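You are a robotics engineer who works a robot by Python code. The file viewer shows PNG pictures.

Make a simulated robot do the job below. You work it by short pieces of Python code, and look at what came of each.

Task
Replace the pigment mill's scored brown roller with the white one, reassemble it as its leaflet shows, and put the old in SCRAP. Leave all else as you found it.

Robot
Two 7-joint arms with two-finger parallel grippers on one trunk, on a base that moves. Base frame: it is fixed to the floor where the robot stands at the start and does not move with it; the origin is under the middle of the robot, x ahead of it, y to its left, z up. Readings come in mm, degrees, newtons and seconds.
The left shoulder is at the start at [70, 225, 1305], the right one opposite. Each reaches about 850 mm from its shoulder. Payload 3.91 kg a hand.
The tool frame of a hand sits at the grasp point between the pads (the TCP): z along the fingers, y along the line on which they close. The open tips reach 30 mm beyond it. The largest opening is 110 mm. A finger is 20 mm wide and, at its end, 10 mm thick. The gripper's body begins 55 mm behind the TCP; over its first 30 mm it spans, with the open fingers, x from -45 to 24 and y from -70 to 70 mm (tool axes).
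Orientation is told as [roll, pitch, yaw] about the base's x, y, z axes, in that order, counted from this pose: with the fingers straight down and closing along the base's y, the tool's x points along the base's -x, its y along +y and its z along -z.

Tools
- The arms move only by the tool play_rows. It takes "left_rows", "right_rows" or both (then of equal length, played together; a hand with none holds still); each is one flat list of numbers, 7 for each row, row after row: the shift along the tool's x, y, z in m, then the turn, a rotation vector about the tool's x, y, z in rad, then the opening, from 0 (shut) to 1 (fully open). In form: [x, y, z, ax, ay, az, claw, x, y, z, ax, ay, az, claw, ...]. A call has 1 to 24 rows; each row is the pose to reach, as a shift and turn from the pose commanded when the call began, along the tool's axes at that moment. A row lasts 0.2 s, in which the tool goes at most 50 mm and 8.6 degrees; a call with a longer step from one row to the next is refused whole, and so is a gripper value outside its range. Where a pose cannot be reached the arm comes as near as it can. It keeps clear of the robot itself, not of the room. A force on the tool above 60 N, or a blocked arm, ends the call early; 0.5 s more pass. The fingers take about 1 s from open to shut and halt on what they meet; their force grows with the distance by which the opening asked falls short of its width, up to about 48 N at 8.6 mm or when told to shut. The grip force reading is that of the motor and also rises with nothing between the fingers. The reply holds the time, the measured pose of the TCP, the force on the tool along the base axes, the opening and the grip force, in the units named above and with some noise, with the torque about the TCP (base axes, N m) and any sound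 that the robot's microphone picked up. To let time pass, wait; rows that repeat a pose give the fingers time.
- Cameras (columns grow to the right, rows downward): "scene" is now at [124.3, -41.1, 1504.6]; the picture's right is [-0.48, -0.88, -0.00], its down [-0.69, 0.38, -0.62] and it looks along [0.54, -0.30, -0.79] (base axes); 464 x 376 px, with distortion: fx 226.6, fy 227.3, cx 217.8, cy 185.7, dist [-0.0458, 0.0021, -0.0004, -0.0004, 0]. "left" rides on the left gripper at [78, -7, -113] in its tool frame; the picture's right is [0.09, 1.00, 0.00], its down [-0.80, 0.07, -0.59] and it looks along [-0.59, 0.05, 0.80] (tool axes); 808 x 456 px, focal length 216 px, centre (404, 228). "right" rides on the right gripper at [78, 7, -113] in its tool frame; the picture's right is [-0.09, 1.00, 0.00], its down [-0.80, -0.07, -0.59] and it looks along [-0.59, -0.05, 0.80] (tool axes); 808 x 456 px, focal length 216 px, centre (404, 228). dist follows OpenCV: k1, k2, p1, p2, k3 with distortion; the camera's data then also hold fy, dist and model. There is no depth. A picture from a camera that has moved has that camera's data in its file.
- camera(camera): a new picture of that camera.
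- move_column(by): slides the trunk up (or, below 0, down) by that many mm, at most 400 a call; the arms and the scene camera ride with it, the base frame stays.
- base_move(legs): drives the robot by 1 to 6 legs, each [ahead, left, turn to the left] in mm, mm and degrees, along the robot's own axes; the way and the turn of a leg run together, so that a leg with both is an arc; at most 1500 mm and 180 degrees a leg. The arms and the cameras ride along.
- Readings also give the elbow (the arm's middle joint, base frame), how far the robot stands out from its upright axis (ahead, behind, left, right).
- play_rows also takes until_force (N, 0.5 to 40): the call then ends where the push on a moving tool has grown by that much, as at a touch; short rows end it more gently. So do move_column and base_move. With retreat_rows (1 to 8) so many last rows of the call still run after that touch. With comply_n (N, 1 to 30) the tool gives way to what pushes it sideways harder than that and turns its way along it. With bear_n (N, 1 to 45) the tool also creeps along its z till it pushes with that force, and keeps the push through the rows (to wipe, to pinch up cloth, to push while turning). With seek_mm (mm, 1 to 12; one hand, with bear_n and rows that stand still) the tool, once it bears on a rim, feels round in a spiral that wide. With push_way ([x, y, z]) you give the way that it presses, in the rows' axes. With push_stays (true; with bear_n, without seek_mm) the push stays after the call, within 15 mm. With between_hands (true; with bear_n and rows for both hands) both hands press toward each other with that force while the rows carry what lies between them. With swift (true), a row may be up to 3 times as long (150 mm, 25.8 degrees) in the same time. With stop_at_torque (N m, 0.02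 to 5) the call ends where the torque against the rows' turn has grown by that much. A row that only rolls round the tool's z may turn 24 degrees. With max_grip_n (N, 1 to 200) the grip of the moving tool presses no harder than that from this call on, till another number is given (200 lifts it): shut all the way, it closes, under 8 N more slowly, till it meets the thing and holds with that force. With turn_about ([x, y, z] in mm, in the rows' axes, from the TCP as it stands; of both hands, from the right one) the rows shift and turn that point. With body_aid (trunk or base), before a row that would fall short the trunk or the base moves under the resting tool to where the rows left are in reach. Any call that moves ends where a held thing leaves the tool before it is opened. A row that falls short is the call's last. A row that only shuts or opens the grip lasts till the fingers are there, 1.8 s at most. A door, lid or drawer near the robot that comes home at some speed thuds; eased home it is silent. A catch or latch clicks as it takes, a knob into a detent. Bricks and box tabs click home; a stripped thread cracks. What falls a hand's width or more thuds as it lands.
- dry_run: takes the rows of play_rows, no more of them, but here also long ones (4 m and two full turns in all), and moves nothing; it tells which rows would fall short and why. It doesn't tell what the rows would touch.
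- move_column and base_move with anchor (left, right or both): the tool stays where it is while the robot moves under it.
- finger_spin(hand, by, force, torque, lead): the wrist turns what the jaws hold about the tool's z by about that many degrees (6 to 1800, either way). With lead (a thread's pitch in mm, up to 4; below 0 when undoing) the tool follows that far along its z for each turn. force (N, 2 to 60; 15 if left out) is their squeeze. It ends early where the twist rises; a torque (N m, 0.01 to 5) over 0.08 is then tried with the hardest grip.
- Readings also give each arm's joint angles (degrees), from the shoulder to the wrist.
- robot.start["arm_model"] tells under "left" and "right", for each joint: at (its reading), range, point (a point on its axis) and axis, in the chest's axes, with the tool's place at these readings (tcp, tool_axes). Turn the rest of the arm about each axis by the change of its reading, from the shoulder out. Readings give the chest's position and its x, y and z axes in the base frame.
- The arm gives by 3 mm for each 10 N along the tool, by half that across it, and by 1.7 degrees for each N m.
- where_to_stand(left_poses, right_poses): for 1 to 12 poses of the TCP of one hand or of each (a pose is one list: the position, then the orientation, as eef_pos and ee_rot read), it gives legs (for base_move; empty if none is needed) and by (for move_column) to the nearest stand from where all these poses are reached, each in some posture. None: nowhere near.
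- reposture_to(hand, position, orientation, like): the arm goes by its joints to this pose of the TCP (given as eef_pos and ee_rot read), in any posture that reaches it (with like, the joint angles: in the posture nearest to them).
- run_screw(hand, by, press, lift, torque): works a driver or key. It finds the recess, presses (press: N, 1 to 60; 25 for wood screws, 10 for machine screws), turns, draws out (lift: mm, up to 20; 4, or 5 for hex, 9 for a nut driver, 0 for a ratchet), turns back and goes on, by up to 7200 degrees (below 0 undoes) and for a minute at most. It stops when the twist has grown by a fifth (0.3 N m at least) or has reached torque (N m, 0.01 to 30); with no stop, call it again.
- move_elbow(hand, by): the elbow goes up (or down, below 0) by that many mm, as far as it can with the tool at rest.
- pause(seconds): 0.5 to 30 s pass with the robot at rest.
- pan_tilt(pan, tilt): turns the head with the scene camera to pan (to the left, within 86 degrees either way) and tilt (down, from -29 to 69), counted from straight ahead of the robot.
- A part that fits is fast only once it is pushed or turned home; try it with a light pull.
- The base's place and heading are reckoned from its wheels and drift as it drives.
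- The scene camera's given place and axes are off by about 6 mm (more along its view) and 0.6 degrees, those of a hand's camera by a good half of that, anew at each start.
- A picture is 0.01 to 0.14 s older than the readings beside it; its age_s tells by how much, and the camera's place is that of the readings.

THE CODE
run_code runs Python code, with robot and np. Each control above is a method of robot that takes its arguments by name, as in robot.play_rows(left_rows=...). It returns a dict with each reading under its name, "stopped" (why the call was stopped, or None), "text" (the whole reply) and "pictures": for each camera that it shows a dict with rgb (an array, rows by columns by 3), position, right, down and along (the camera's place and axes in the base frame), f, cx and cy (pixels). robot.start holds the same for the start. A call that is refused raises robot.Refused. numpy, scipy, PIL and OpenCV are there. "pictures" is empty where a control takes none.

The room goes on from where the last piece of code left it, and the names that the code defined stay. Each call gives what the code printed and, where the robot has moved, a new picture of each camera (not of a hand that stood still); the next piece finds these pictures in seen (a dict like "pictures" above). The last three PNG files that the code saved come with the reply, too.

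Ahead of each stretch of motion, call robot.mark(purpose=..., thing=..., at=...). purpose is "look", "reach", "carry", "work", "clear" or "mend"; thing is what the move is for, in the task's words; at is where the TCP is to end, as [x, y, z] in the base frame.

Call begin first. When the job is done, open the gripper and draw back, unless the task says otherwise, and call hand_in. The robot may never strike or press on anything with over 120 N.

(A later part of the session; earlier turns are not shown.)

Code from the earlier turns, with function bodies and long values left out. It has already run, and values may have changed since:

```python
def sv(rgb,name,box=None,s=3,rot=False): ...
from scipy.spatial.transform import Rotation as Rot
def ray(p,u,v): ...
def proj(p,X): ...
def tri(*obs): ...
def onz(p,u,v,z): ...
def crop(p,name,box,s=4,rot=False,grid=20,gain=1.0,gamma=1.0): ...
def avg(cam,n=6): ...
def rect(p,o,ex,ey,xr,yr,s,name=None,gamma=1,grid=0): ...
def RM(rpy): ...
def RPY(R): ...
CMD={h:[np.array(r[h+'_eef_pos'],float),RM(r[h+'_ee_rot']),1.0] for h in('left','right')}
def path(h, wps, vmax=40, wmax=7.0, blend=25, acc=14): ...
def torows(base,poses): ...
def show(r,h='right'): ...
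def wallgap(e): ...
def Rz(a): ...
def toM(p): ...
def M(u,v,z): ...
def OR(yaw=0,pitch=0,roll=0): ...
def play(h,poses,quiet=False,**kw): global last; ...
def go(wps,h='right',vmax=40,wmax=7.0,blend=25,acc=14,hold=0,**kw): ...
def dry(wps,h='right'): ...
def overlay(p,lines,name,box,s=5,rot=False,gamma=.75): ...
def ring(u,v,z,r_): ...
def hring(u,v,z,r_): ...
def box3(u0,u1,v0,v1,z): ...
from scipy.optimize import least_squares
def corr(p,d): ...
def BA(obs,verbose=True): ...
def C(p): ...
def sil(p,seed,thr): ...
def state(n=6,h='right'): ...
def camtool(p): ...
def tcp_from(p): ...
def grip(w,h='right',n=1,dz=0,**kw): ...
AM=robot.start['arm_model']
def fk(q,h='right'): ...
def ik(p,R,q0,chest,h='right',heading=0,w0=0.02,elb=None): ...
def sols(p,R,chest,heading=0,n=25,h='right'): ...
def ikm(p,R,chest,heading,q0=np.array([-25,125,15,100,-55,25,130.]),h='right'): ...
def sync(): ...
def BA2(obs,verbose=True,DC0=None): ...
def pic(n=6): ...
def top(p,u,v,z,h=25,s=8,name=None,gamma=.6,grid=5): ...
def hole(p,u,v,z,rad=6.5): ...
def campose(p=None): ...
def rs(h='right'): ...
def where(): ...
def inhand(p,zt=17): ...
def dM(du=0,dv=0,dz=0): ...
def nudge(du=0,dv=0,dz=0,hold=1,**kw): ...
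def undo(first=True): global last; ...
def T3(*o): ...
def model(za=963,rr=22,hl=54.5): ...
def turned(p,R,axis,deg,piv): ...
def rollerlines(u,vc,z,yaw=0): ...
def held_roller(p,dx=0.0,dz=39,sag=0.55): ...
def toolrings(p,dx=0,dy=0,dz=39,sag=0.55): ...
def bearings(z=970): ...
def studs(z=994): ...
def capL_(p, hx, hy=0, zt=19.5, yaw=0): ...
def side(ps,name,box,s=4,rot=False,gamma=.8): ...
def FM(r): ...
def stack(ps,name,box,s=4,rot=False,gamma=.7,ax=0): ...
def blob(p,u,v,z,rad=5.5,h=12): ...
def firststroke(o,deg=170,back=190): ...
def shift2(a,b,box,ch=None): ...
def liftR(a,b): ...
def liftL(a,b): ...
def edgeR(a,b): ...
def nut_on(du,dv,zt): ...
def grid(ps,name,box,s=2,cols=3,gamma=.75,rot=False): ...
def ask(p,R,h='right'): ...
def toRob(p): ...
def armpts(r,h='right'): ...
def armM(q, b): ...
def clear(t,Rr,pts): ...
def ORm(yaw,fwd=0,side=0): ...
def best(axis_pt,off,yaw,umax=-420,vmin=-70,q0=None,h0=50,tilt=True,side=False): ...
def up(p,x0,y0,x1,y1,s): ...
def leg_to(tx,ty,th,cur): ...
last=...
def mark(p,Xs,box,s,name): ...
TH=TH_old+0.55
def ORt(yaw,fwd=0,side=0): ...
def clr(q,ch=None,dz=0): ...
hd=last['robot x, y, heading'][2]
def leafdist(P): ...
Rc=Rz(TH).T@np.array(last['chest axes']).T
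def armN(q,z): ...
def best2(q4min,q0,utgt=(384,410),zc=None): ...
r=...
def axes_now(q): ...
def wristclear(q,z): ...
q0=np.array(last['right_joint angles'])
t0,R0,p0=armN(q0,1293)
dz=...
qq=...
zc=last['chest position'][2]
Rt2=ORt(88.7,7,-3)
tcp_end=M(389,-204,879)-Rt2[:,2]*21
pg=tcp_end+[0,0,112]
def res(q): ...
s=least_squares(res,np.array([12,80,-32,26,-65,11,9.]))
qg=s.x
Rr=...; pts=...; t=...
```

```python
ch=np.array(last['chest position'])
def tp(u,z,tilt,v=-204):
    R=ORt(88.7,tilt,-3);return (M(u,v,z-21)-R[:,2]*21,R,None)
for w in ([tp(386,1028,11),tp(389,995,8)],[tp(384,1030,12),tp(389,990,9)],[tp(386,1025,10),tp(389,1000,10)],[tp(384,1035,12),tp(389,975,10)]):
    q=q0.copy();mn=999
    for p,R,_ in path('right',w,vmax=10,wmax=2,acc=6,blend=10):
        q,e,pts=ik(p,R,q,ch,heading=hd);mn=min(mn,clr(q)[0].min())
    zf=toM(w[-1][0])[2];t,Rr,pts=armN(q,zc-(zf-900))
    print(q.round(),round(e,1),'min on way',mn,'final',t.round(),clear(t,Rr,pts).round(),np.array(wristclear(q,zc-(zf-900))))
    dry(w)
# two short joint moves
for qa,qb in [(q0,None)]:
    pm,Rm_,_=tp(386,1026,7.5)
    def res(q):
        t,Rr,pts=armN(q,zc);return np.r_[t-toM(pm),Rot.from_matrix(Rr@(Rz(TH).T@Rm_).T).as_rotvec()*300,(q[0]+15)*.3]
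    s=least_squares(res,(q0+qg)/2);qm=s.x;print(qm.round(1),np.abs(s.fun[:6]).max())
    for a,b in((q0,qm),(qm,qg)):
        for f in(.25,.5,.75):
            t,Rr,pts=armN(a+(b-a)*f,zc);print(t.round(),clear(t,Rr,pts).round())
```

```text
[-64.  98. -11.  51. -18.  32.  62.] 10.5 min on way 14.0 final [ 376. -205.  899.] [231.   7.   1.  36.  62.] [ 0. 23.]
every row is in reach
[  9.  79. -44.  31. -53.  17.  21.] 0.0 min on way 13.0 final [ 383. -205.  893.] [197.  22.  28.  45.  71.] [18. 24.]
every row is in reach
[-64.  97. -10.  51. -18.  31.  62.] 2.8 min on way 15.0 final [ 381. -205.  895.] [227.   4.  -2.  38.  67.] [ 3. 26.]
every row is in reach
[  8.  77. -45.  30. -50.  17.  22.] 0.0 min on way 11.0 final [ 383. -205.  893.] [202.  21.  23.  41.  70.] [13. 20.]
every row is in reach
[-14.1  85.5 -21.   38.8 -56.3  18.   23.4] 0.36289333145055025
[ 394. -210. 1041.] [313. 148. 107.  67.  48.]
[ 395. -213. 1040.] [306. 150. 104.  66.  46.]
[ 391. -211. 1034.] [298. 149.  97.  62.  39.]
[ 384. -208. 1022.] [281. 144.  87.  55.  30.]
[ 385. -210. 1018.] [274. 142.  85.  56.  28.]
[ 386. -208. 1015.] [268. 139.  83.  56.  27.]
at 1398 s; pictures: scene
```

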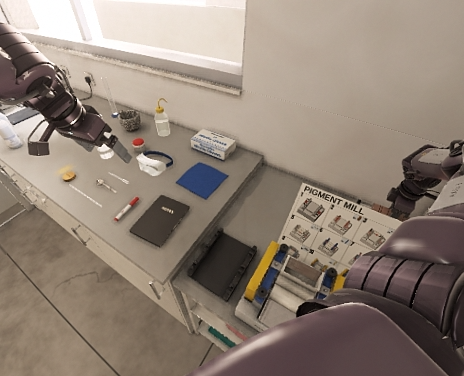

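```python
pm,Rm_,_=tp(385,1027,7.5,v=-200)
r=robot.reposture_to(hand='right',position=[float(x) for x in pm],orientation=[float(x) for x in RPY(Rm_)],like=[float(x) for x in qm]);last=r;show(r)
print(clr(r['right_joint angles']),r['chest position'])
if r['stopped'] is None and -30<r['right_joint angles'][0]<25:
    r=robot.reposture_to(hand='right',position=[float(x) for x in pg],orientation=[float(x) for x in RPY(Rt2)],like=[float(x) for x in qg]);last=r;show(r)
sync();where()
zc=r['chest position'][2];q=np.array(r['right_joint angles']);t,Rr,pts=armN(q,zc);dz=t[2]-900
t,Rr,pts=armN(q,zc-dz);print(r['chest position'],dz,t.round(),clear(t,Rr,pts).round(),np.array(wristclear(q,zc-dz)))
R207=pic(8)
top(R207,400,-190,884,h=150,s=4,name='c1.png',grid=10)
```

```text
Traceback (most recent call last):
  File "code215", line 2, in <module>
    r=robot.reposture_to(hand='right',position=[float(x) for x in pm],orientation=[float(x) for x in RPY(Rm_)],like=[float(x) for x in qm]);last=r;show(r)
Refused: it found no way there; nothing moved
at 1398 s; pictures: scene
```

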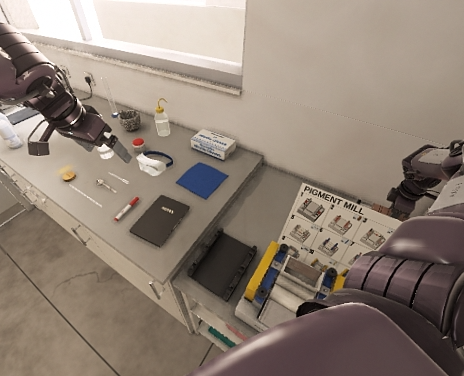

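```python
def jac(q,zc):
    t,Rr,pts=armN(q,zc);J=np.zeros((6,7));Je=np.zeros(7)
    for i in range(7):
        d=np.zeros(7);d[i]=.01;t2,R2,p2=armN(q+d,zc)
        J[:,i]=np.r_[t2-t,Rot.from_matrix(R2@Rr.T).as_rotvec()*300]/.01;Je[i]=(p2[3][2]-pts[3][2])/.01
    return J,Je
def elbow_down(q,by,zc):
    t0,R0,p0=armN(q,zc);q=q.copy()
    for k in range(400):
        J,Je=jac(q,zc);n=np.linalg.svd(J)[2][-1];n*=-np.sign(n@Je)
        t,Rr,pts=armN(q,zc);e=np.r_[t0-t,Rot.from_matrix(R0@Rr.T).as_rotvec()*300]
        if pts[3][2]-p0[3][2]<by or q[0]<-63 or q[3]<18: break
        q=q+n*1.0+np.linalg.pinv(J)@e
    return q,(armN(q,zc)[2][3][2]-p0[3][2]).round()
zc=last['chest position'][2]
for u,v,z,tilt in [(390,-204,1040,6),(390,-204,1060,6),(390,-204,1080,6),(390,-204,1100,6),(395,-204,1080,4),(395,-204,1100,4),(380,-204,1040,6),(380,-204,1050,7),(386,-204,1060,7),(390,-185,1040,6),(385,-204,1075,6)]:
    q=q0.copy()
    for p,R,_ in path('right',[tp(u,z,tilt,v)],vmax=8,wmax=2,acc=6): q,e,pts=ik(p,R,q,ch,heading=hd)
    q2,d=elbow_down(q,-70,zc);zz=zc-(z-900);t,Rr,pts=armN(q2,zz)
    print((u,v,z,tilt),q.round(),'->',q2.round(),d,clear(t,Rr,pts).round(),np.array(wristclear(q2,zz)))
```

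```text
(390, -204, 1040, 6) [-51.  97. -15.  47. -32.  37.  50.] -> [-63.  94.   7.  43. -42.  33.  41.] -13.0 [197.  16.  24.  56.  76.] [ 5. 36.]
(390, -204, 1060, 6) [-30.  97. -29.  47. -40.  35.  44.] -> [-64.  91.  21.  40. -55.  26.  28.] -25.0 [184.  21.  36.  56.  76.] [21. 35.]
(390, -204, 1080, 6) [-18. 100. -41.  50. -40.  36.  45.] -> [ 170.   97. -181.   30.  -73.    3.    7.] -70.0 [163.  21.  47.  56.  76.] [54. 37.]
(390, -204, 1100, 6) [-12. 103. -47.  53. -40.  37.  46.] -> [ 142.   94. -157.   34.  -73.    7.   10.] -70.0 [162.  19.  47.  56.  76.] [49. 37.]
(395, -204, 1080, 4) [-40. 100. -22.  44. -40.  41.  45.] -> [-63.  96.  14.  36. -55.  35.  30.] -23.0 [173.  17.  43.  68.  83.] [29. 46.]
(395, -204, 1100, 4) [-29. 100. -29.  45. -46.  40.  40.] -> [-64.  94.  24.  33. -64.  30.  21.] -32.0 [162.  18.  52.  68.  83.] [41. 47.]
(380, -204, 1040, 6) [-30.  97. -32.  51. -34.  34.  49.] -> [ 167.  100. -181.   32.  -69.    3.    8.] -70.0 [178.  24.  37.  46.  67.] [43. 27.]
(380, -204, 1050, 7) [-23. 100. -44.  55. -28.  34.  54.] -> [ 142.   98. -163.   40.  -65.    8.   15.] -71.0 [185.  23.  32.  43.  66.] [30. 22.]
(386, -204, 1060, 7) [-21. 100. -43.  53. -32.  34.  51.] -> [ 151.   97. -169.   36.  -68.    6.   12.] -70.0 [177.  22.  38.  49.  71.] [39. 28.]
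(390, -185, 1040, 6) [-52.  99. -13.  48. -32.  36.  53.] -> [-63.  95.   8.  45. -43.  32.  42.] -14.0 [198.  18.  25.  56.  76.] [ 5. 36.]
(385, -204, 1075, 6) [-17. 101. -45.  53. -36.  36.  49.] -> [ 149.   96. -166.   35.  -70.    7.   12.] -70.0 [171.  21.  41.  51.  72.] [43. 31.]
at 1398 s; pictures: none, as the robot has not moved
```

```python
r=robot.move_column(by=-22,anchor='right');last=r;show(r);where()
zc=r['chest position'][2];q=np.array(r['right_joint angles']);print(r['chest position'])
for by in (0,-20,-30,-40):
    q2,d=elbow_down(q,by,zc) if by else (q,0);t=armN(q2,zc)[0];zz=zc-(t[2]-900);t,Rr,pts=armN(q2,zz)
    print(by,q2.round(),d,t.round(),clear(t,Rr,pts).round(),np.array(wristclear(q2,zz)))
```

```text
t 1399.3 pos [819.9, -618.8, 1037.7] M [ 390.5 -200.2 1037.7] rot [-5.9, 2.7, 78.4] F [0.3, -0.7, -8.3] T [-0.01, -0.01, 0.0] w 43.3 gf 47.5 
   q [-26.0, 96.9, -30.3, 46.6, -42.4, 34.4, 41.7] elb [519.9, -534.6, 1422.2] wallgap 117 stop None
   cam-derived M [ 389.46 -201.51 1038.55] rpy [-5.69  2.66] yawM 88.28 | cmd [ 387.81 -202.9  1039.86]
[44.4, -314.3, 1410.9]
0 [-26.  97. -30.  47. -42.  34.  42.] 0 [ 389. -204.  900.] [199.  21.  28.  56.  75.] [ 9. 36.]
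-20 [-34.  92. -10.  41. -54.  28.  29.] -20.0 [ 389. -204.  900.] [188.  27.  39.  56.  75.] [23. 35.]
-30 [-63.  91.  23.  39. -57.  25.  26.] -26.0 [ 389. -204.  900.] [184.  28.  41.  56.  75.] [28. 35.]
-40 [-63.  91.  23.  39. -57.  25.  26.] -26.0 [ 389. -204.  900.] [184.  28.  41.  56.  75.] [28. 35.]
at 1399 s; pictures: scene, left
```

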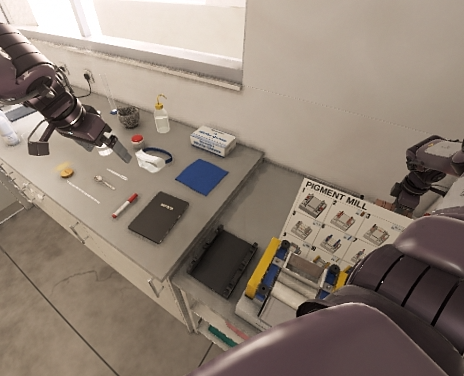

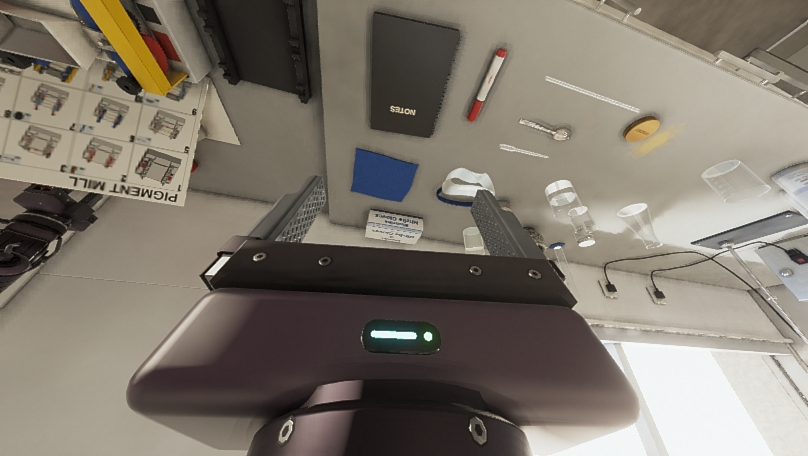

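```python
r=robot.move_elbow(hand='right',by=-24);last=r;show(r);where()
zc=r['chest position'][2];q=np.array(r['right_joint angles']);t=armN(q,zc)[0];zz=zc-(t[2]-900);t,Rr,pts=armN(q,zz)
c1,c2=clear(t,Rr,pts),np.array(wristclear(q,zz));print(t.round(),c1.round(),c2)
if min(c1.min(),c2.min())>18:
    r=robot.move_column(by=-85);last=r;show(r);where();sync()
R208=pic(8)
top(R208,400,-190,884,h=150,s=4,name='c1.png',grid=10)
L208=avg('left');up(L208,0,150,240,310,6).save('c2.png')
```

```text
t 1400.4 pos [819.8, -618.9, 1037.3] M [ 390.4 -200.3 1037.3] rot [-5.9, 2.7, 78.4] F [-0.2, 0.9, -7.9] T [-0.03, -0.01, 0.04] w 43.3 gf 48.8 
   q [-35.5, 91.8, -7.1, 40.3, -55.5, 27.0, 28.2] elb [516.5, -541.1, 1405.7] wallgap 110 stop None
   cam-derived M [ 389.36 -201.67 1038.18] rpy [-5.67  2.63] yawM 88.27 | cmd [ 387.81 -202.9  1039.86]
[ 389. -204.  900.] [186.  27.  40.  56.  75.] [25. 35.]
t 1402.0 pos [819.8, -620.6, 953.3] M [ 390.7 -202.   953.3] rot [-5.9, 2.7, 78.4] F [-0.7, -0.5, -8.0] T [0.01, 0.03, 0.02] w 43.3 gf 47.8 
   q [-44.2, 91.6, 1.8, 39.9, -55.6, 26.9, 27.9] elb [517.5, -545.7, 1316.9] wallgap 106 stop None
   cam-derived M [ 388.92 -202.57  954.33] rpy [-5.77  2.78] yawM 88.3 | cmd [ 387.81 -202.9  1039.86]
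at 1402 s; pictures: scene, right, left, c1.png, c2.png
```

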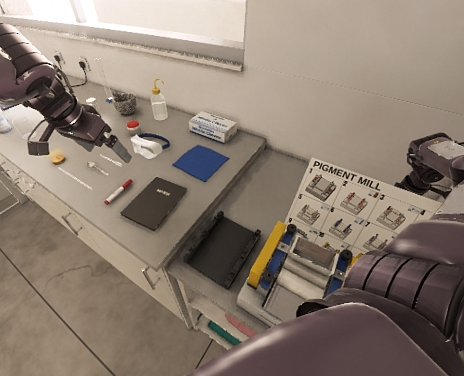

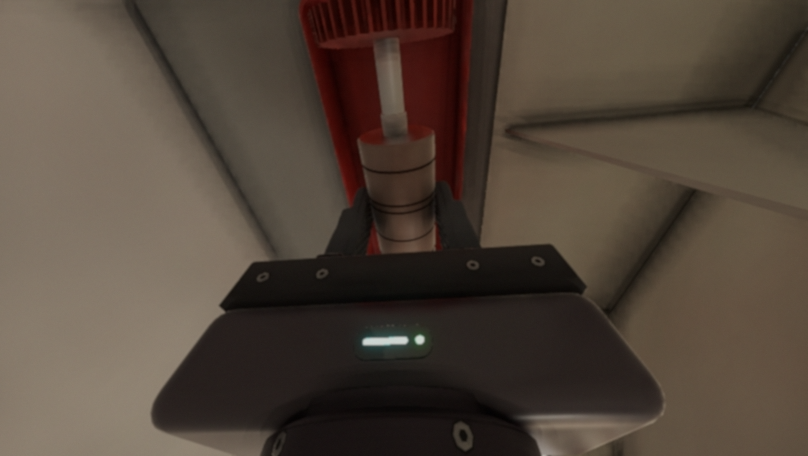

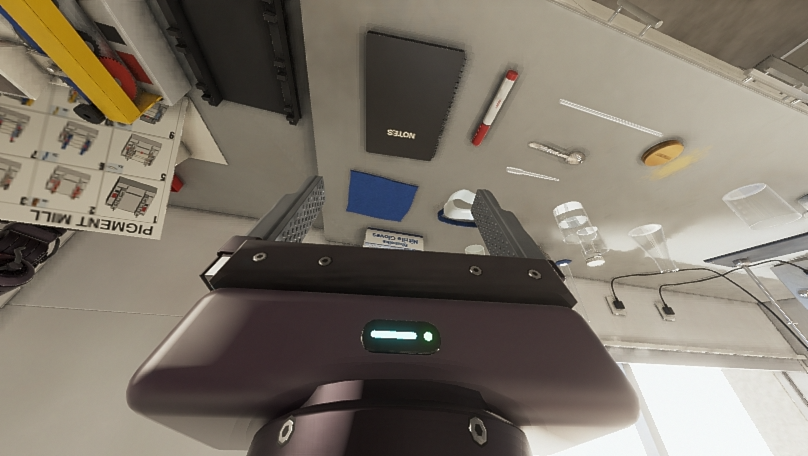

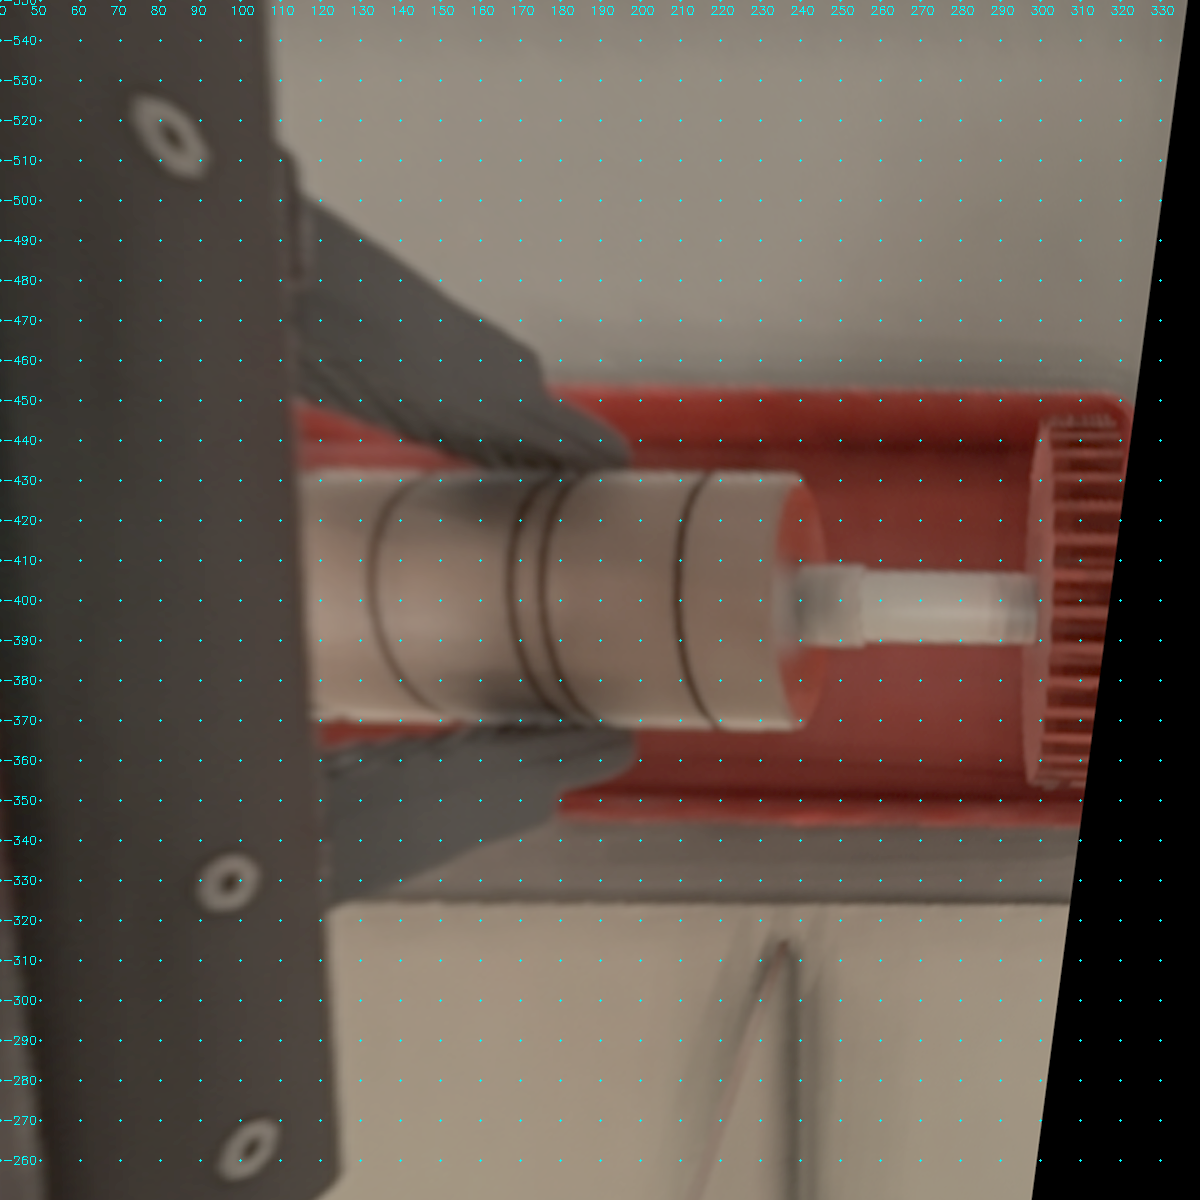

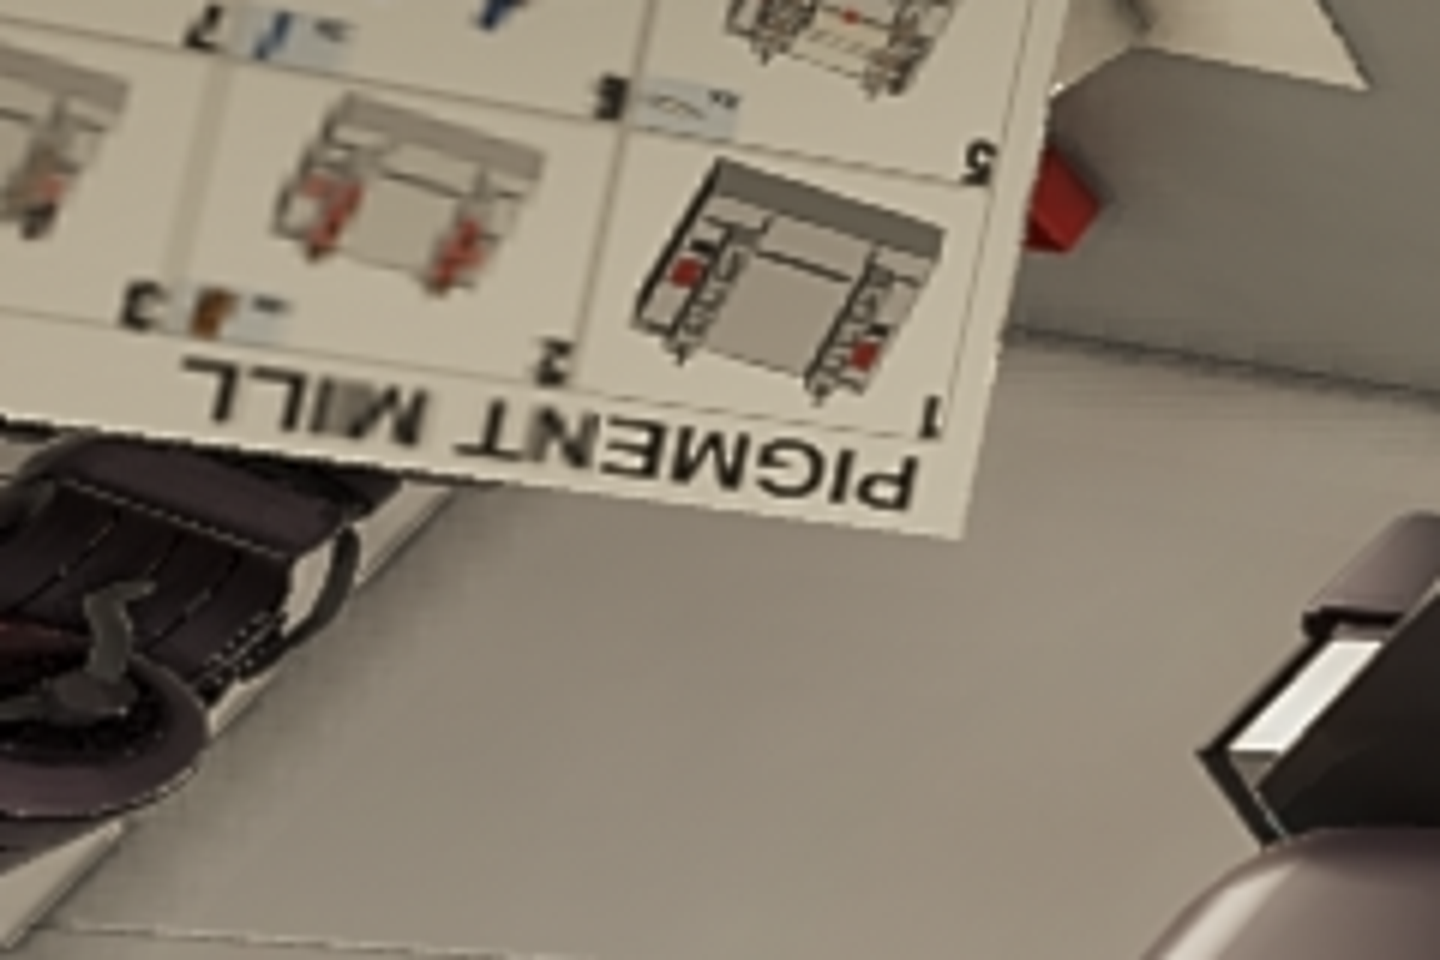

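```python
r=robot.move_column(by=-60,until_force=5);last=r;show(r);where();sync()
zc=r['chest position'][2];q=np.array(r['right_joint angles']);t,Rr,pts=armN(q,zc)
print(t.round(),clear(t,Rr,pts).round(),np.array(wristclear(q,zc)),FM(r))
R209=pic(8)
L209=avg('left');up(L209,0,170,240,330,6).save('c2.png')
```

```text
t 1406.1 pos [817.9, -619.7, 897.4] M [ 388.7 -201.4  897.4] rot [-5.9, 2.7, 78.4] F [0.3, 1.1, -7.9] T [-0.01, -0.02, 0.03] w 43.3 gf 48.0 
   q [-50.4, 90.8, 9.7, 39.7, -56.7, 25.5, 26.7] elb [514.6, -544.8, 1260.6] wallgap 106 stop the force on the tool changed by as much as was asked; the commanded pose is now the measured one
   >> stopped: the force on the tool changed by as much as was asked; the commanded pose is now the measured one
   cam-derived M [ 386.91 -203.26  896.58] rpy [-5.66  2.63] yawM 88.34 | cmd [ 390.72 -201.98  953.3 ]
   F(M) [ 0.1  1.1 -7.9] T(M) [-0.01 -0.02  0.03]
[ 387. -204.  898.] [185.  26.  39.  55.  75.] [25. 34.] (array([ 0.1 ,  1.14, -7.9 ]), array([-0.01, -0.02,  0.03]))
at 1406 s; pictures: scene, right, left, c2.png
```

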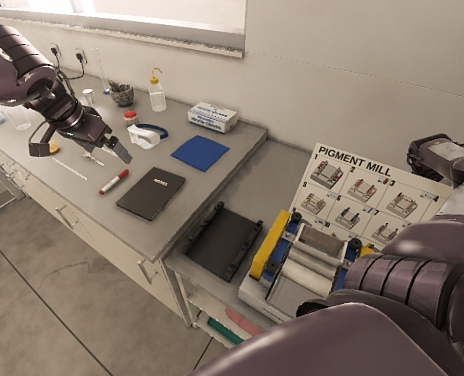

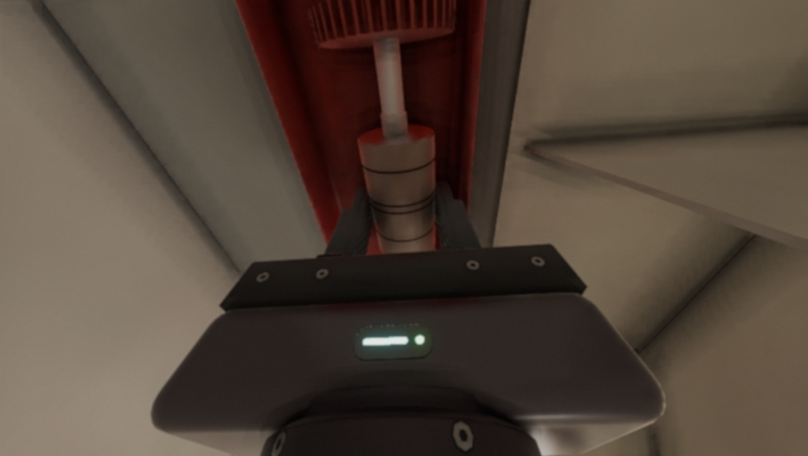

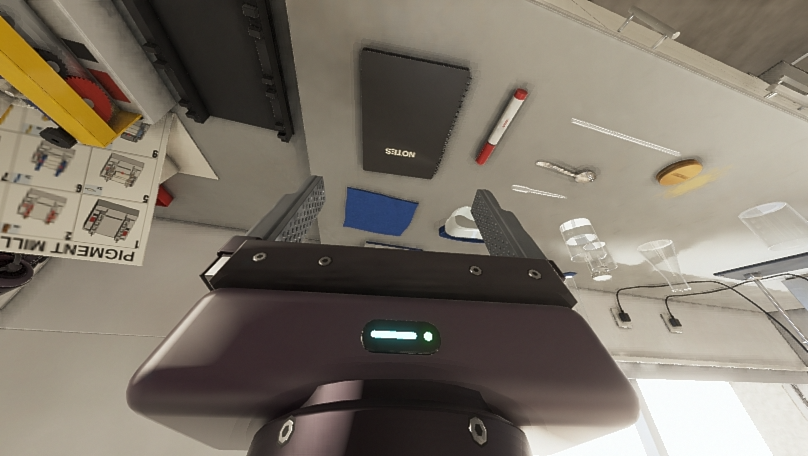

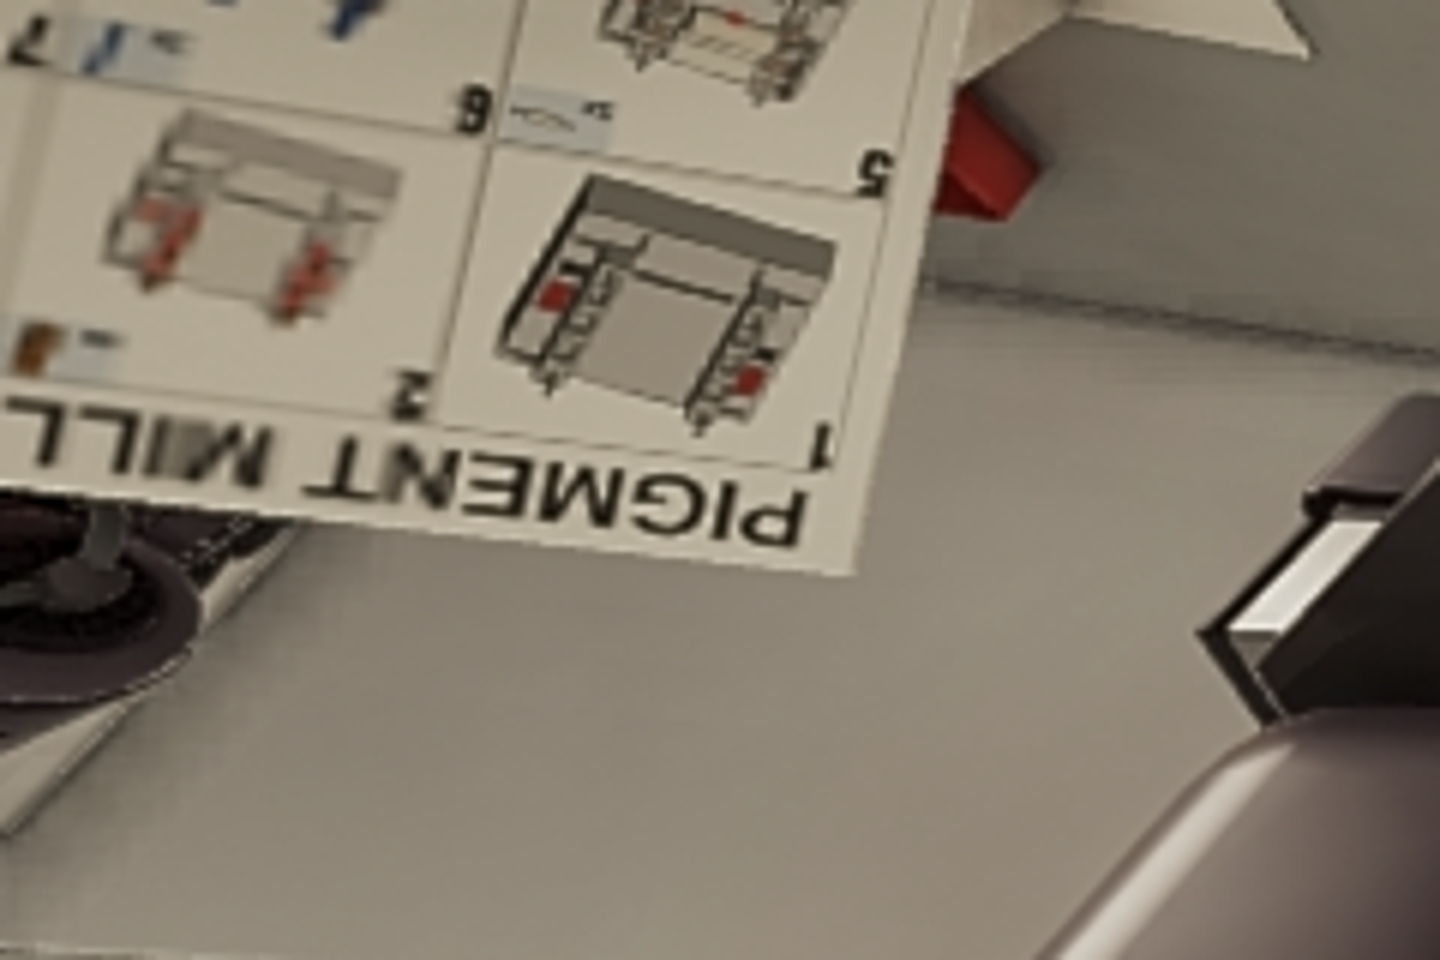

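```python
rs();p0,R0_,_=CMD['right'];print(toM(p0))
ch=np.array(last['chest position']);zc=ch[2];q=np.array(last['right_joint angles'])
w=[(p0+[0,0,45],None,54),(M(392,-195,1050),ORt(89,4,-1),80),(M(385,-190,1170),ORt(90,3,0),100)]
mn=[]
for p,R,_ in path('right',w,vmax=35,acc=8):
    q,e,pts=ik(p,R,q,ch,heading=hd);t,Rr,pp=armN(q,zc);mn.append((int(t[2]),int(clear(t,Rr,pp).min()),int(min(wristclear(q,zc))),int(pp[3][1])))
print(mn,q.round());dry(w)
if min(min(m[1],m[2]) for m in mn)>18:
    robot.mark(purpose='clear',thing='scored brown roller in SCRAP',at=[float(x) for x in M(100,-120,1185)])
    r=grip(52)
    if abs(r['right_force'][2])<2.5:
        r=go(w,vmax=35,acc=8);where()
R210=pic(8)
top(R210,400,-195,872,h=150,s=4,name='c1.png',grid=0)
```

```text
[ 386.91 -203.26  896.58]
[(895, 22, 21, -174), (908, 35, 35, -179), (929, 53, 37, -184), (959, 46, 46, -184), (993, 35, 61, -176), (1027, 48, 86, -169), (1062, 41, 115, -161), (1096, 53, 146, -152), (1125, 74, 172, -141), (1145, 92, 192, -130), (1158, 103, 204, -123), (1163, 108, 208, -121)] [-26. 117. -32.  29. -81.  63.   9.]
every row is in reach
t 1407.7 pos [816.3, -619.9, 898.7] M [ 387.1 -201.9  898.7] rot [-5.8, 2.7, 78.4] F [0.6, 0.2, 0.8] T [-0.01, -0.02, 0.0] w 52.1 gf 0.8 
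   q [-49.8, 90.7, 9.6, 39.8, -57.1, 25.2, 26.3] elb [513.5, -546.2, 1262.4] wallgap 104 stop None
   >> right joints allow a turn about the tool's z of: [140.0, -200.0]
t 1409.8 pos [821.8, -615.6, 998.1] M [ 391.8 -196.7  998.1] rot [-4.8, 2.0, 78.6] F [0.0, 0.3, -0.8] T [0.0, -0.01, -0.02] w 68.0 gf 0.0 
   q [-34.7, 89.8, 32.7, 26.9, -84.0, -0.2, 3.1] elb [516.9, -545.1, 1271.4] wallgap 106 stop None
   >> right hand out of reach, approached as far as the arm can: row 5 (row 5: joint 5 at its end (1 is at the shoulder); short by 3.0 mm and 0.0 degrees)
   >> right joints allow a turn about the tool's z of: [160.0, -170.0]
   cam-derived M [ 391.95 -197.68  998.85] rpy [-4.75  1.74] yawM 88.41 | cmd [ 385. -190. 1170.]
at 1410 s; pictures: scene, right, c1.png
```

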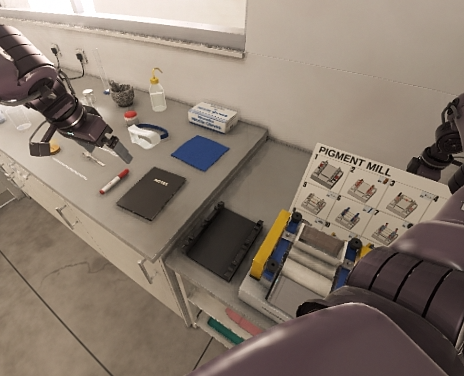

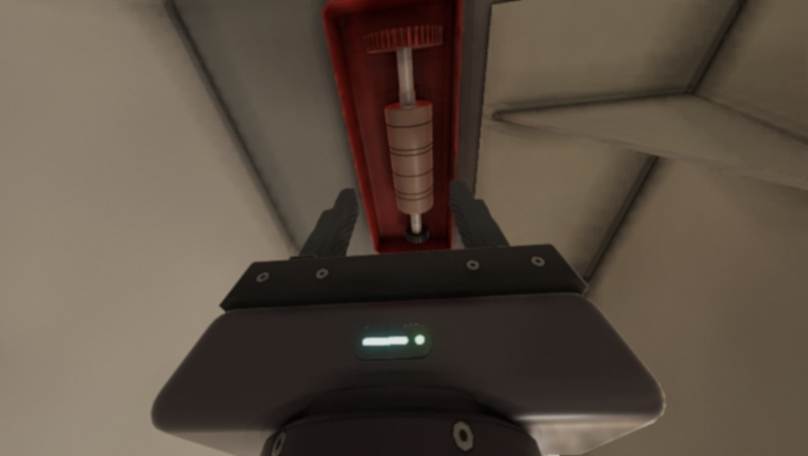

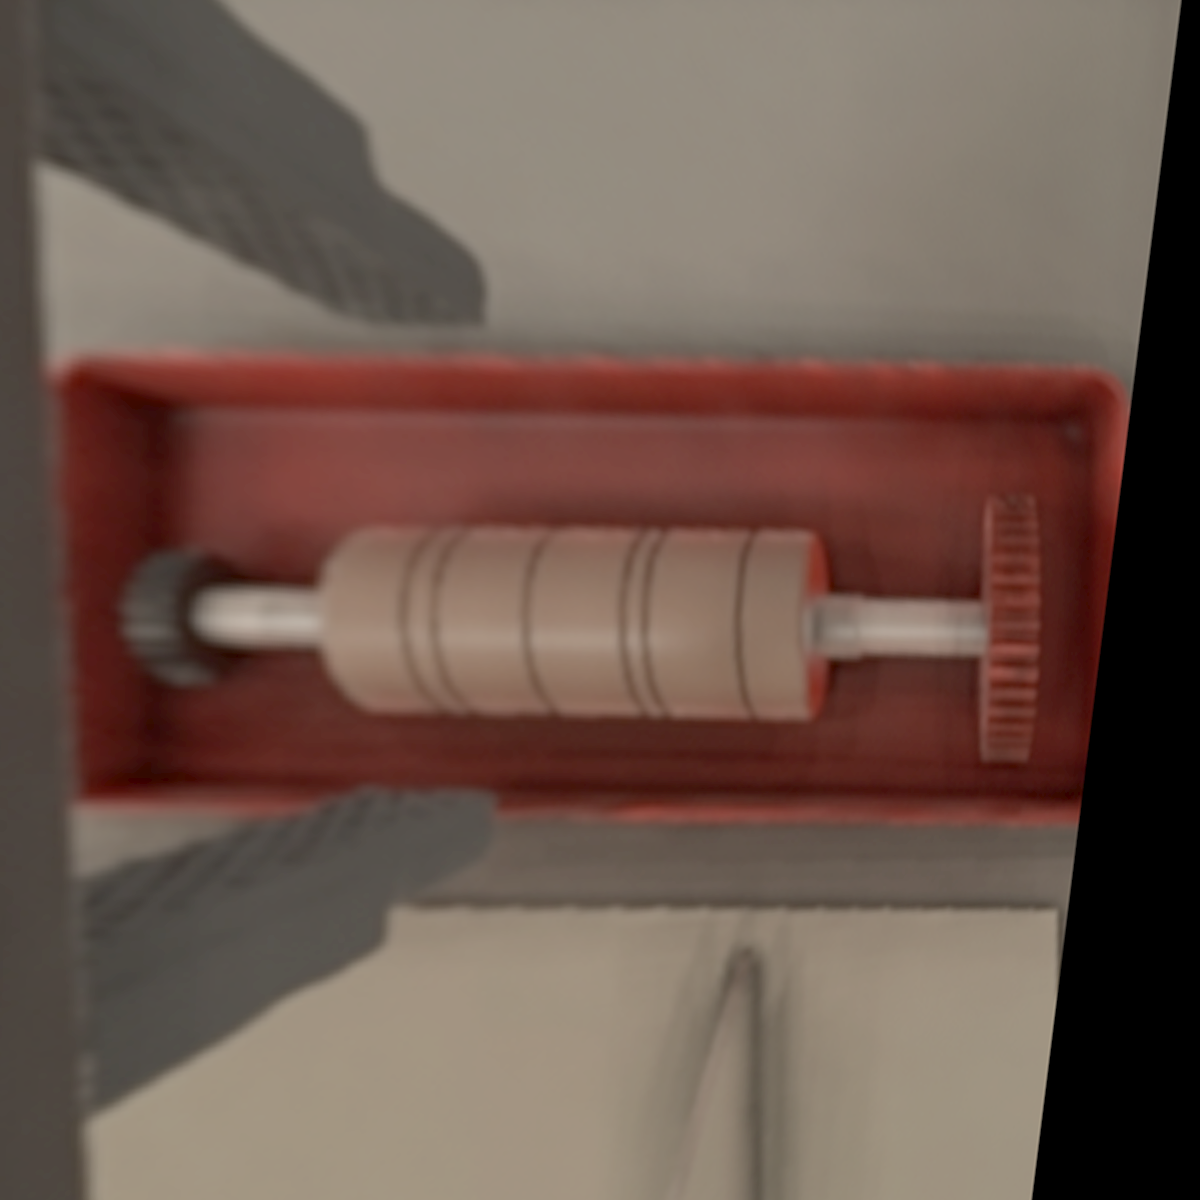

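```python
print(last['trunk travel left (down, up)'])
r=robot.move_column(by=min(172,last['trunk travel left (down, up)'][1]));last=r;show(r);rs()
CMD['right'][2]=68/110
p0=toM(CMD['right'][0]);print(p0)
w=[(M(330,-180,1180),ORt(89,6,0),95),(M(226,-150,1178),ORt(90,3,0),110)]
t=robot.dry_run(right_rows=torows(CMD['right'],path('right',w,vmax=30,acc=9)))['text'];print(t)
if p0[2]>1160 and 'every row' in t:
    r=go(w,vmax=30,acc=9);where()
    R211=pic(30);print(toM(R211['position']))
    a=rect(C(R211),M(342,0,0),-Rz(TH)[:,1],np.array([0,0,-1.]),(120,280),(-895,-840),8,'c1.png',gamma=.6)
    top(R211,370,-195,872,h=150,s=4,name='c2.png',grid=0)
```

```text
[-767.0, 173.0]
t 1412.4 pos [821.8, -615.9, 1170.1] M [ 391.9 -197.  1170.1] rot [-4.7, 1.7, 78.6] F [-0.5, 0.4, 0.9] T [0.01, 0.0, 0.01] w 68.0 gf 0.0 
   q [-33.0, 89.6, 31.1, 27.0, -84.0, -0.4, 3.0] elb [517.0, -544.6, 1440.8] wallgap 107 stop None
[ 391.73 -197.32 1169.17]
every row is in reach
t 1417.2 pos [664.2, -542.6, 1177.7] M [ 224.  -151.9 1177.7] rot [-3.2, 0.0, 79.9] F [-0.6, 0.5, 0.2] T [0.02, 0.02, 0.0] w 107.9 gf 0.1 
   q [46.8, 127.7, -77.3, 103.0, -58.9, 16.5, 48.7] elb [395.6, -627.9, 1563.1] wallgap 1 stop None
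   >> right joints allow a turn about the tool's z of: [130.0, -270.0]
   cam-derived M [ 222.4  -151.95 1178.83] rpy [-3.19  0.03] yawM 89.84 | cmd [ 226. -150. 1178.]
[ 208.9  -229.85 1291.3 ]
at 1417 s; pictures: scene, right, left, c1.png, c2.png
```

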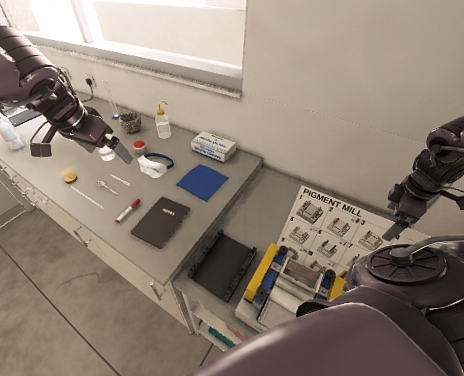

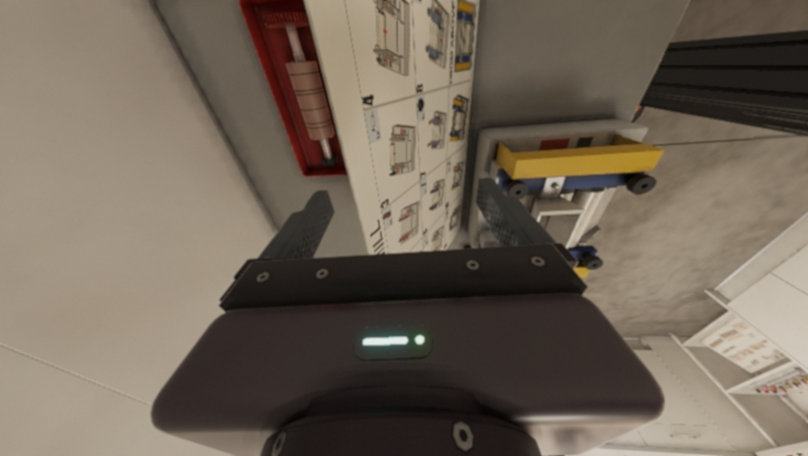

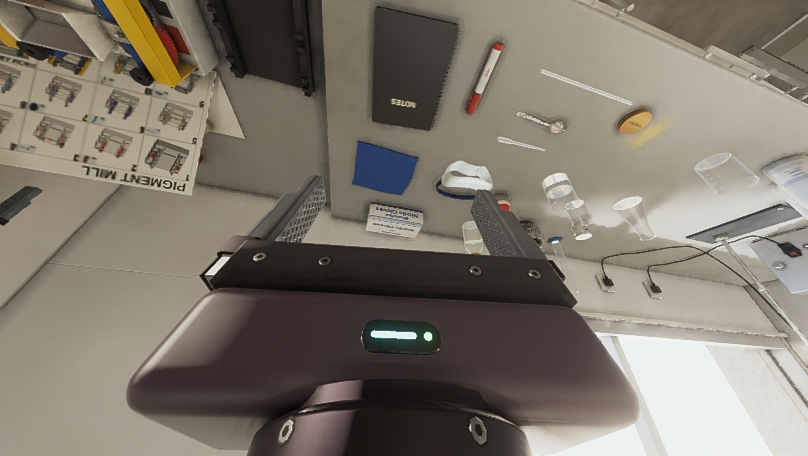

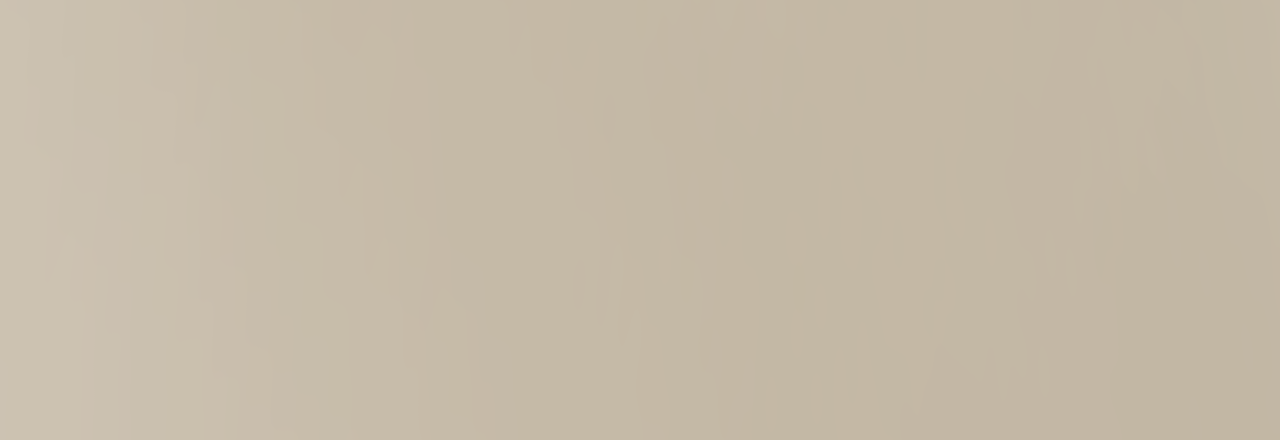

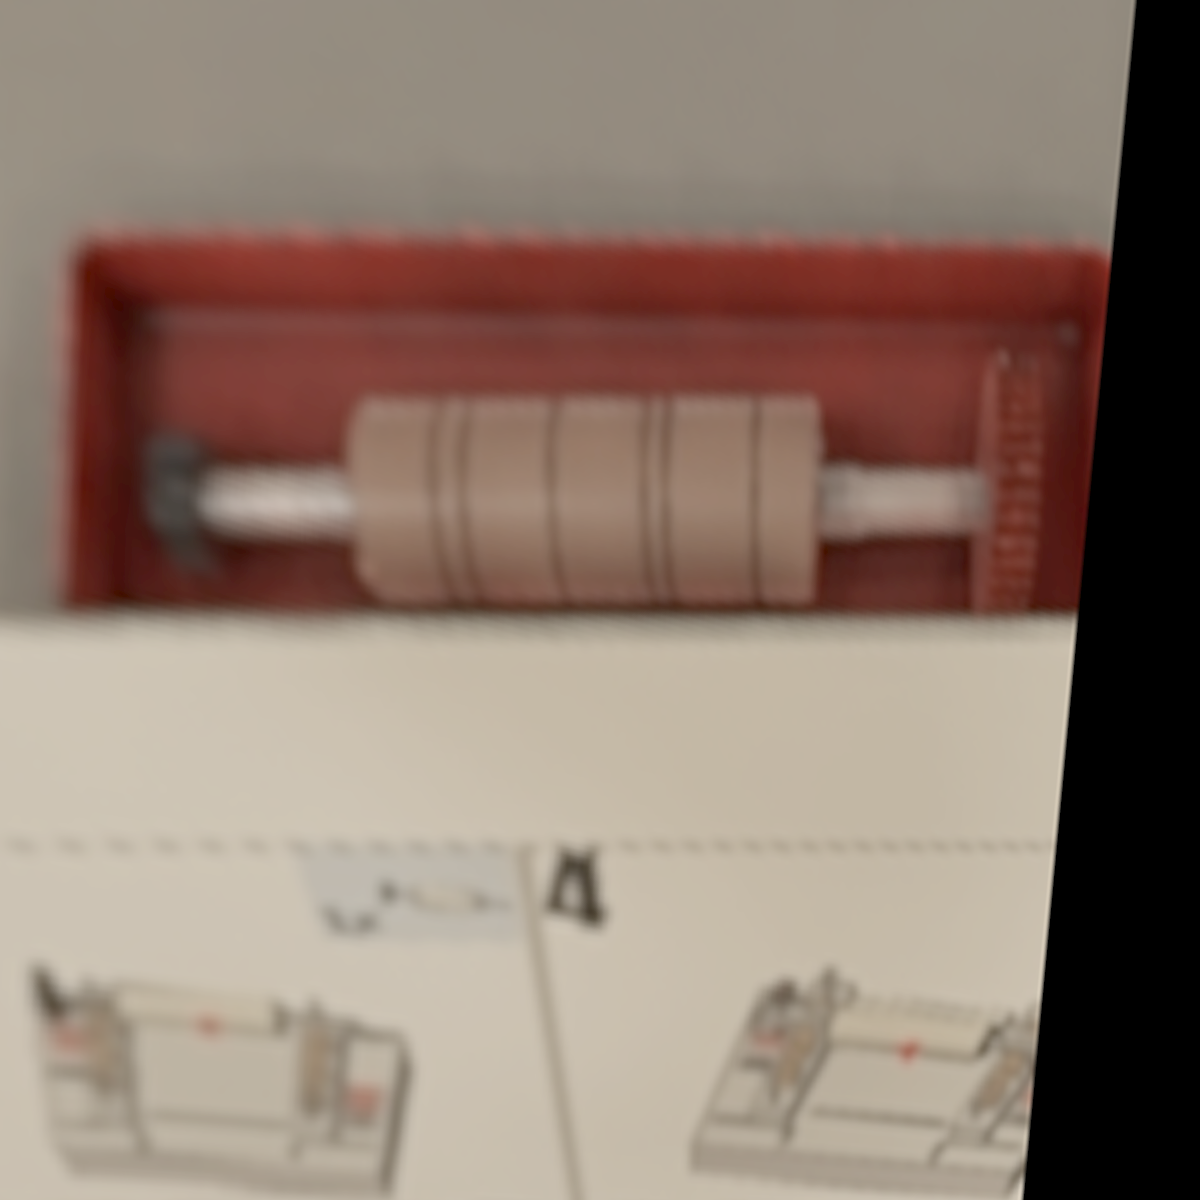

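```python
print(last['text'])
ch=np.array(last['chest position']);zc=ch[2];q=np.array(last['right_joint angles']);print(toM(last['right_elbow']).round(),armN(q,zc)[2][3].round())
w=[(M(190,-40,1190),OR(95),110),(M(110,60,1200),OR(100),110)]
for p,R,_ in path('right',w,vmax=30,acc=9):
    q,e,pts=ik(p,R,q,ch,heading=hd);print(toM(p).round(),q.round(),toM(pts[3]).round())
dry(w)
```

```text
t: 1417.2
left_eef_pos: [445.7, 179.2, 1345.5]
left_ee_rot: [-0.2, -21.8, 0.0]
left_force: [1.0, 0.4, -0.5]
left_torque: [0.02, 0.0, 0.0]
left_width: 110.0
left_grasp_force: 0.0
left_joint angles: [122.4, 0.5, -124.1, 60.4, -48.8, 40.4, 109.9]
left_elbow: [52.1, 74.6, 1595.2]
right_eef_pos: [664.2, -542.6, 1177.7]
right_ee_rot: [-3.2, 0.0, 79.9]
right_force: [-0.6, 0.5, 0.2]
right_torque: [0.02, 0.02, 0.0]
right_width: 107.9
right_grasp_force: 0.1
right_joint angles: [46.8, 127.7, -77.3, 103.0, -58.9, 16.5, 48.7]
right_elbow: [395.6, -627.9, 1563.1]
right joints allow a turn about the tool's z of: [130.0, -270.0]
trunk travel left (down, up): [-939.0, 1.0]
robot x, y, heading: [36.1, -312.6, 54.9]
stands out: [705.0, 265.0, 287.0, 712.0]
chest position: [42.1, -313.8, 1446.4]
chest axes: [[0.5758, 0.8176, -0.0033], [-0.8176, 0.5758, 0.0028], [0.0042, 0.001, 1.0]]
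head pan, tilt: [-31.9, 44.9]
[ -26. -282. 1563.] [ -21. -284. 1561.]
[ 224. -145. 1179.] [ 46. 126. -76. 102. -60.  16.  49.] [ -17. -279. 1561.]
[ 220. -131. 1180.] [ 46. 125. -75. 103. -61.  16.  50.] [ -13. -277. 1560.]
[ 213. -111. 1182.] [ 46. 124. -72. 105. -63.  15.  52.] [  -8. -273. 1557.]
[ 205.  -85. 1185.] [ 45. 121. -68. 107. -66.  15.  55.] [   1. -268. 1552.]
[ 196.  -59. 1188.] [ 45. 119. -65. 108. -69.  14.  57.] [  10. -261. 1545.]
[ 184.  -35. 1190.] [ 45. 116. -61. 109. -71.  13.  60.] [  19. -255. 1538.]
[ 168.  -13. 1193.] [ 45. 114. -59. 112. -73.  12.  63.] [  25. -251. 1532.]
[ 151.    8. 1195.] [ 45. 112. -56. 115. -76.  10.  67.] [  32. -245. 1524.]
[ 134.   29. 1197.] [ 45. 109. -53. 118. -79.   9.  70.] [  41. -237. 1514.]
[ 121.   46. 1199.] [ 45. 106. -51. 119. -81.   8.  73.] [  49. -229. 1504.]
[ 113.   56. 1200.] [ 43. 104. -47. 120. -82.   7.  75.] [  54. -222. 1501.]
[ 110.   60. 1200.] [ 41. 104. -45. 120. -82.   8.  76.] [  56. -219. 1501.]
every row is in reach
at 1417 s; pictures: scene
```

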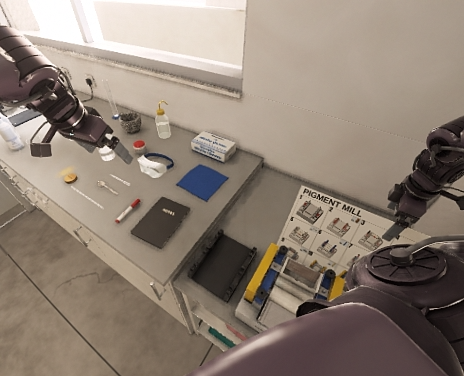

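```python
robot.mark(purpose='clear',thing='leaflet and pigment mill',at=[float(x) for x in M(30,-30,1200)])
r=robot.move_elbow(hand='right',by=55);last=r;show(r);print(toM(r['right_elbow']).round())
rs();CMD['right'][2]=1.0
w=[(M(150,-60,1192),OR(90),110),(M(30,-30,1200),OR(90),110)]
q=np.array(last['right_joint angles']);vs=[]
for p,R,_ in path('right',w,vmax=30,acc=9):
    q,e,pts=ik(p,R,q,ch,heading=hd);vs.append(int(toM(pts[3])[1]))
print(vs,q.round())
if min(vs)>-250:
    r=go(w,vmax=30,acc=9);print(toM(r['right_elbow']).round())
R212=pic(10);S212=avg('scene',10);L212=avg('left',8)
top(R212,0,0,985,h=160,s=4,name='c1.png',grid=0,gamma=.8)
up(S212,150,130,464,376,4).save('c2.png')
up(L212,0,0,300,240,5).save('c3.png')
```

```text
t 1418.4 pos [665.3, -542.1, 1179.8] M [ 225.  -151.2 1179.8] rot [-3.2, 0.0, 80.0] F [-0.1, 0.4, -0.3] T [-0.01, 0.01, 0.02] w 107.9 gf 0.0 
   q [26.1, 132.2, -73.2, 105.4, -41.2, 23.7, 57.2] elb [407.7, -585.2, 1614.3] wallgap 46 stop None
[ -21. -238. 1614.]
[-237, -237, -237, -237, -236, -237, -241, -245, -249, -251, -307, -307] [ 71. 124. -74. 142. -82.   7.  85.]
at 1418 s; pictures: scene, c1.png, c2.png, c3.png
```

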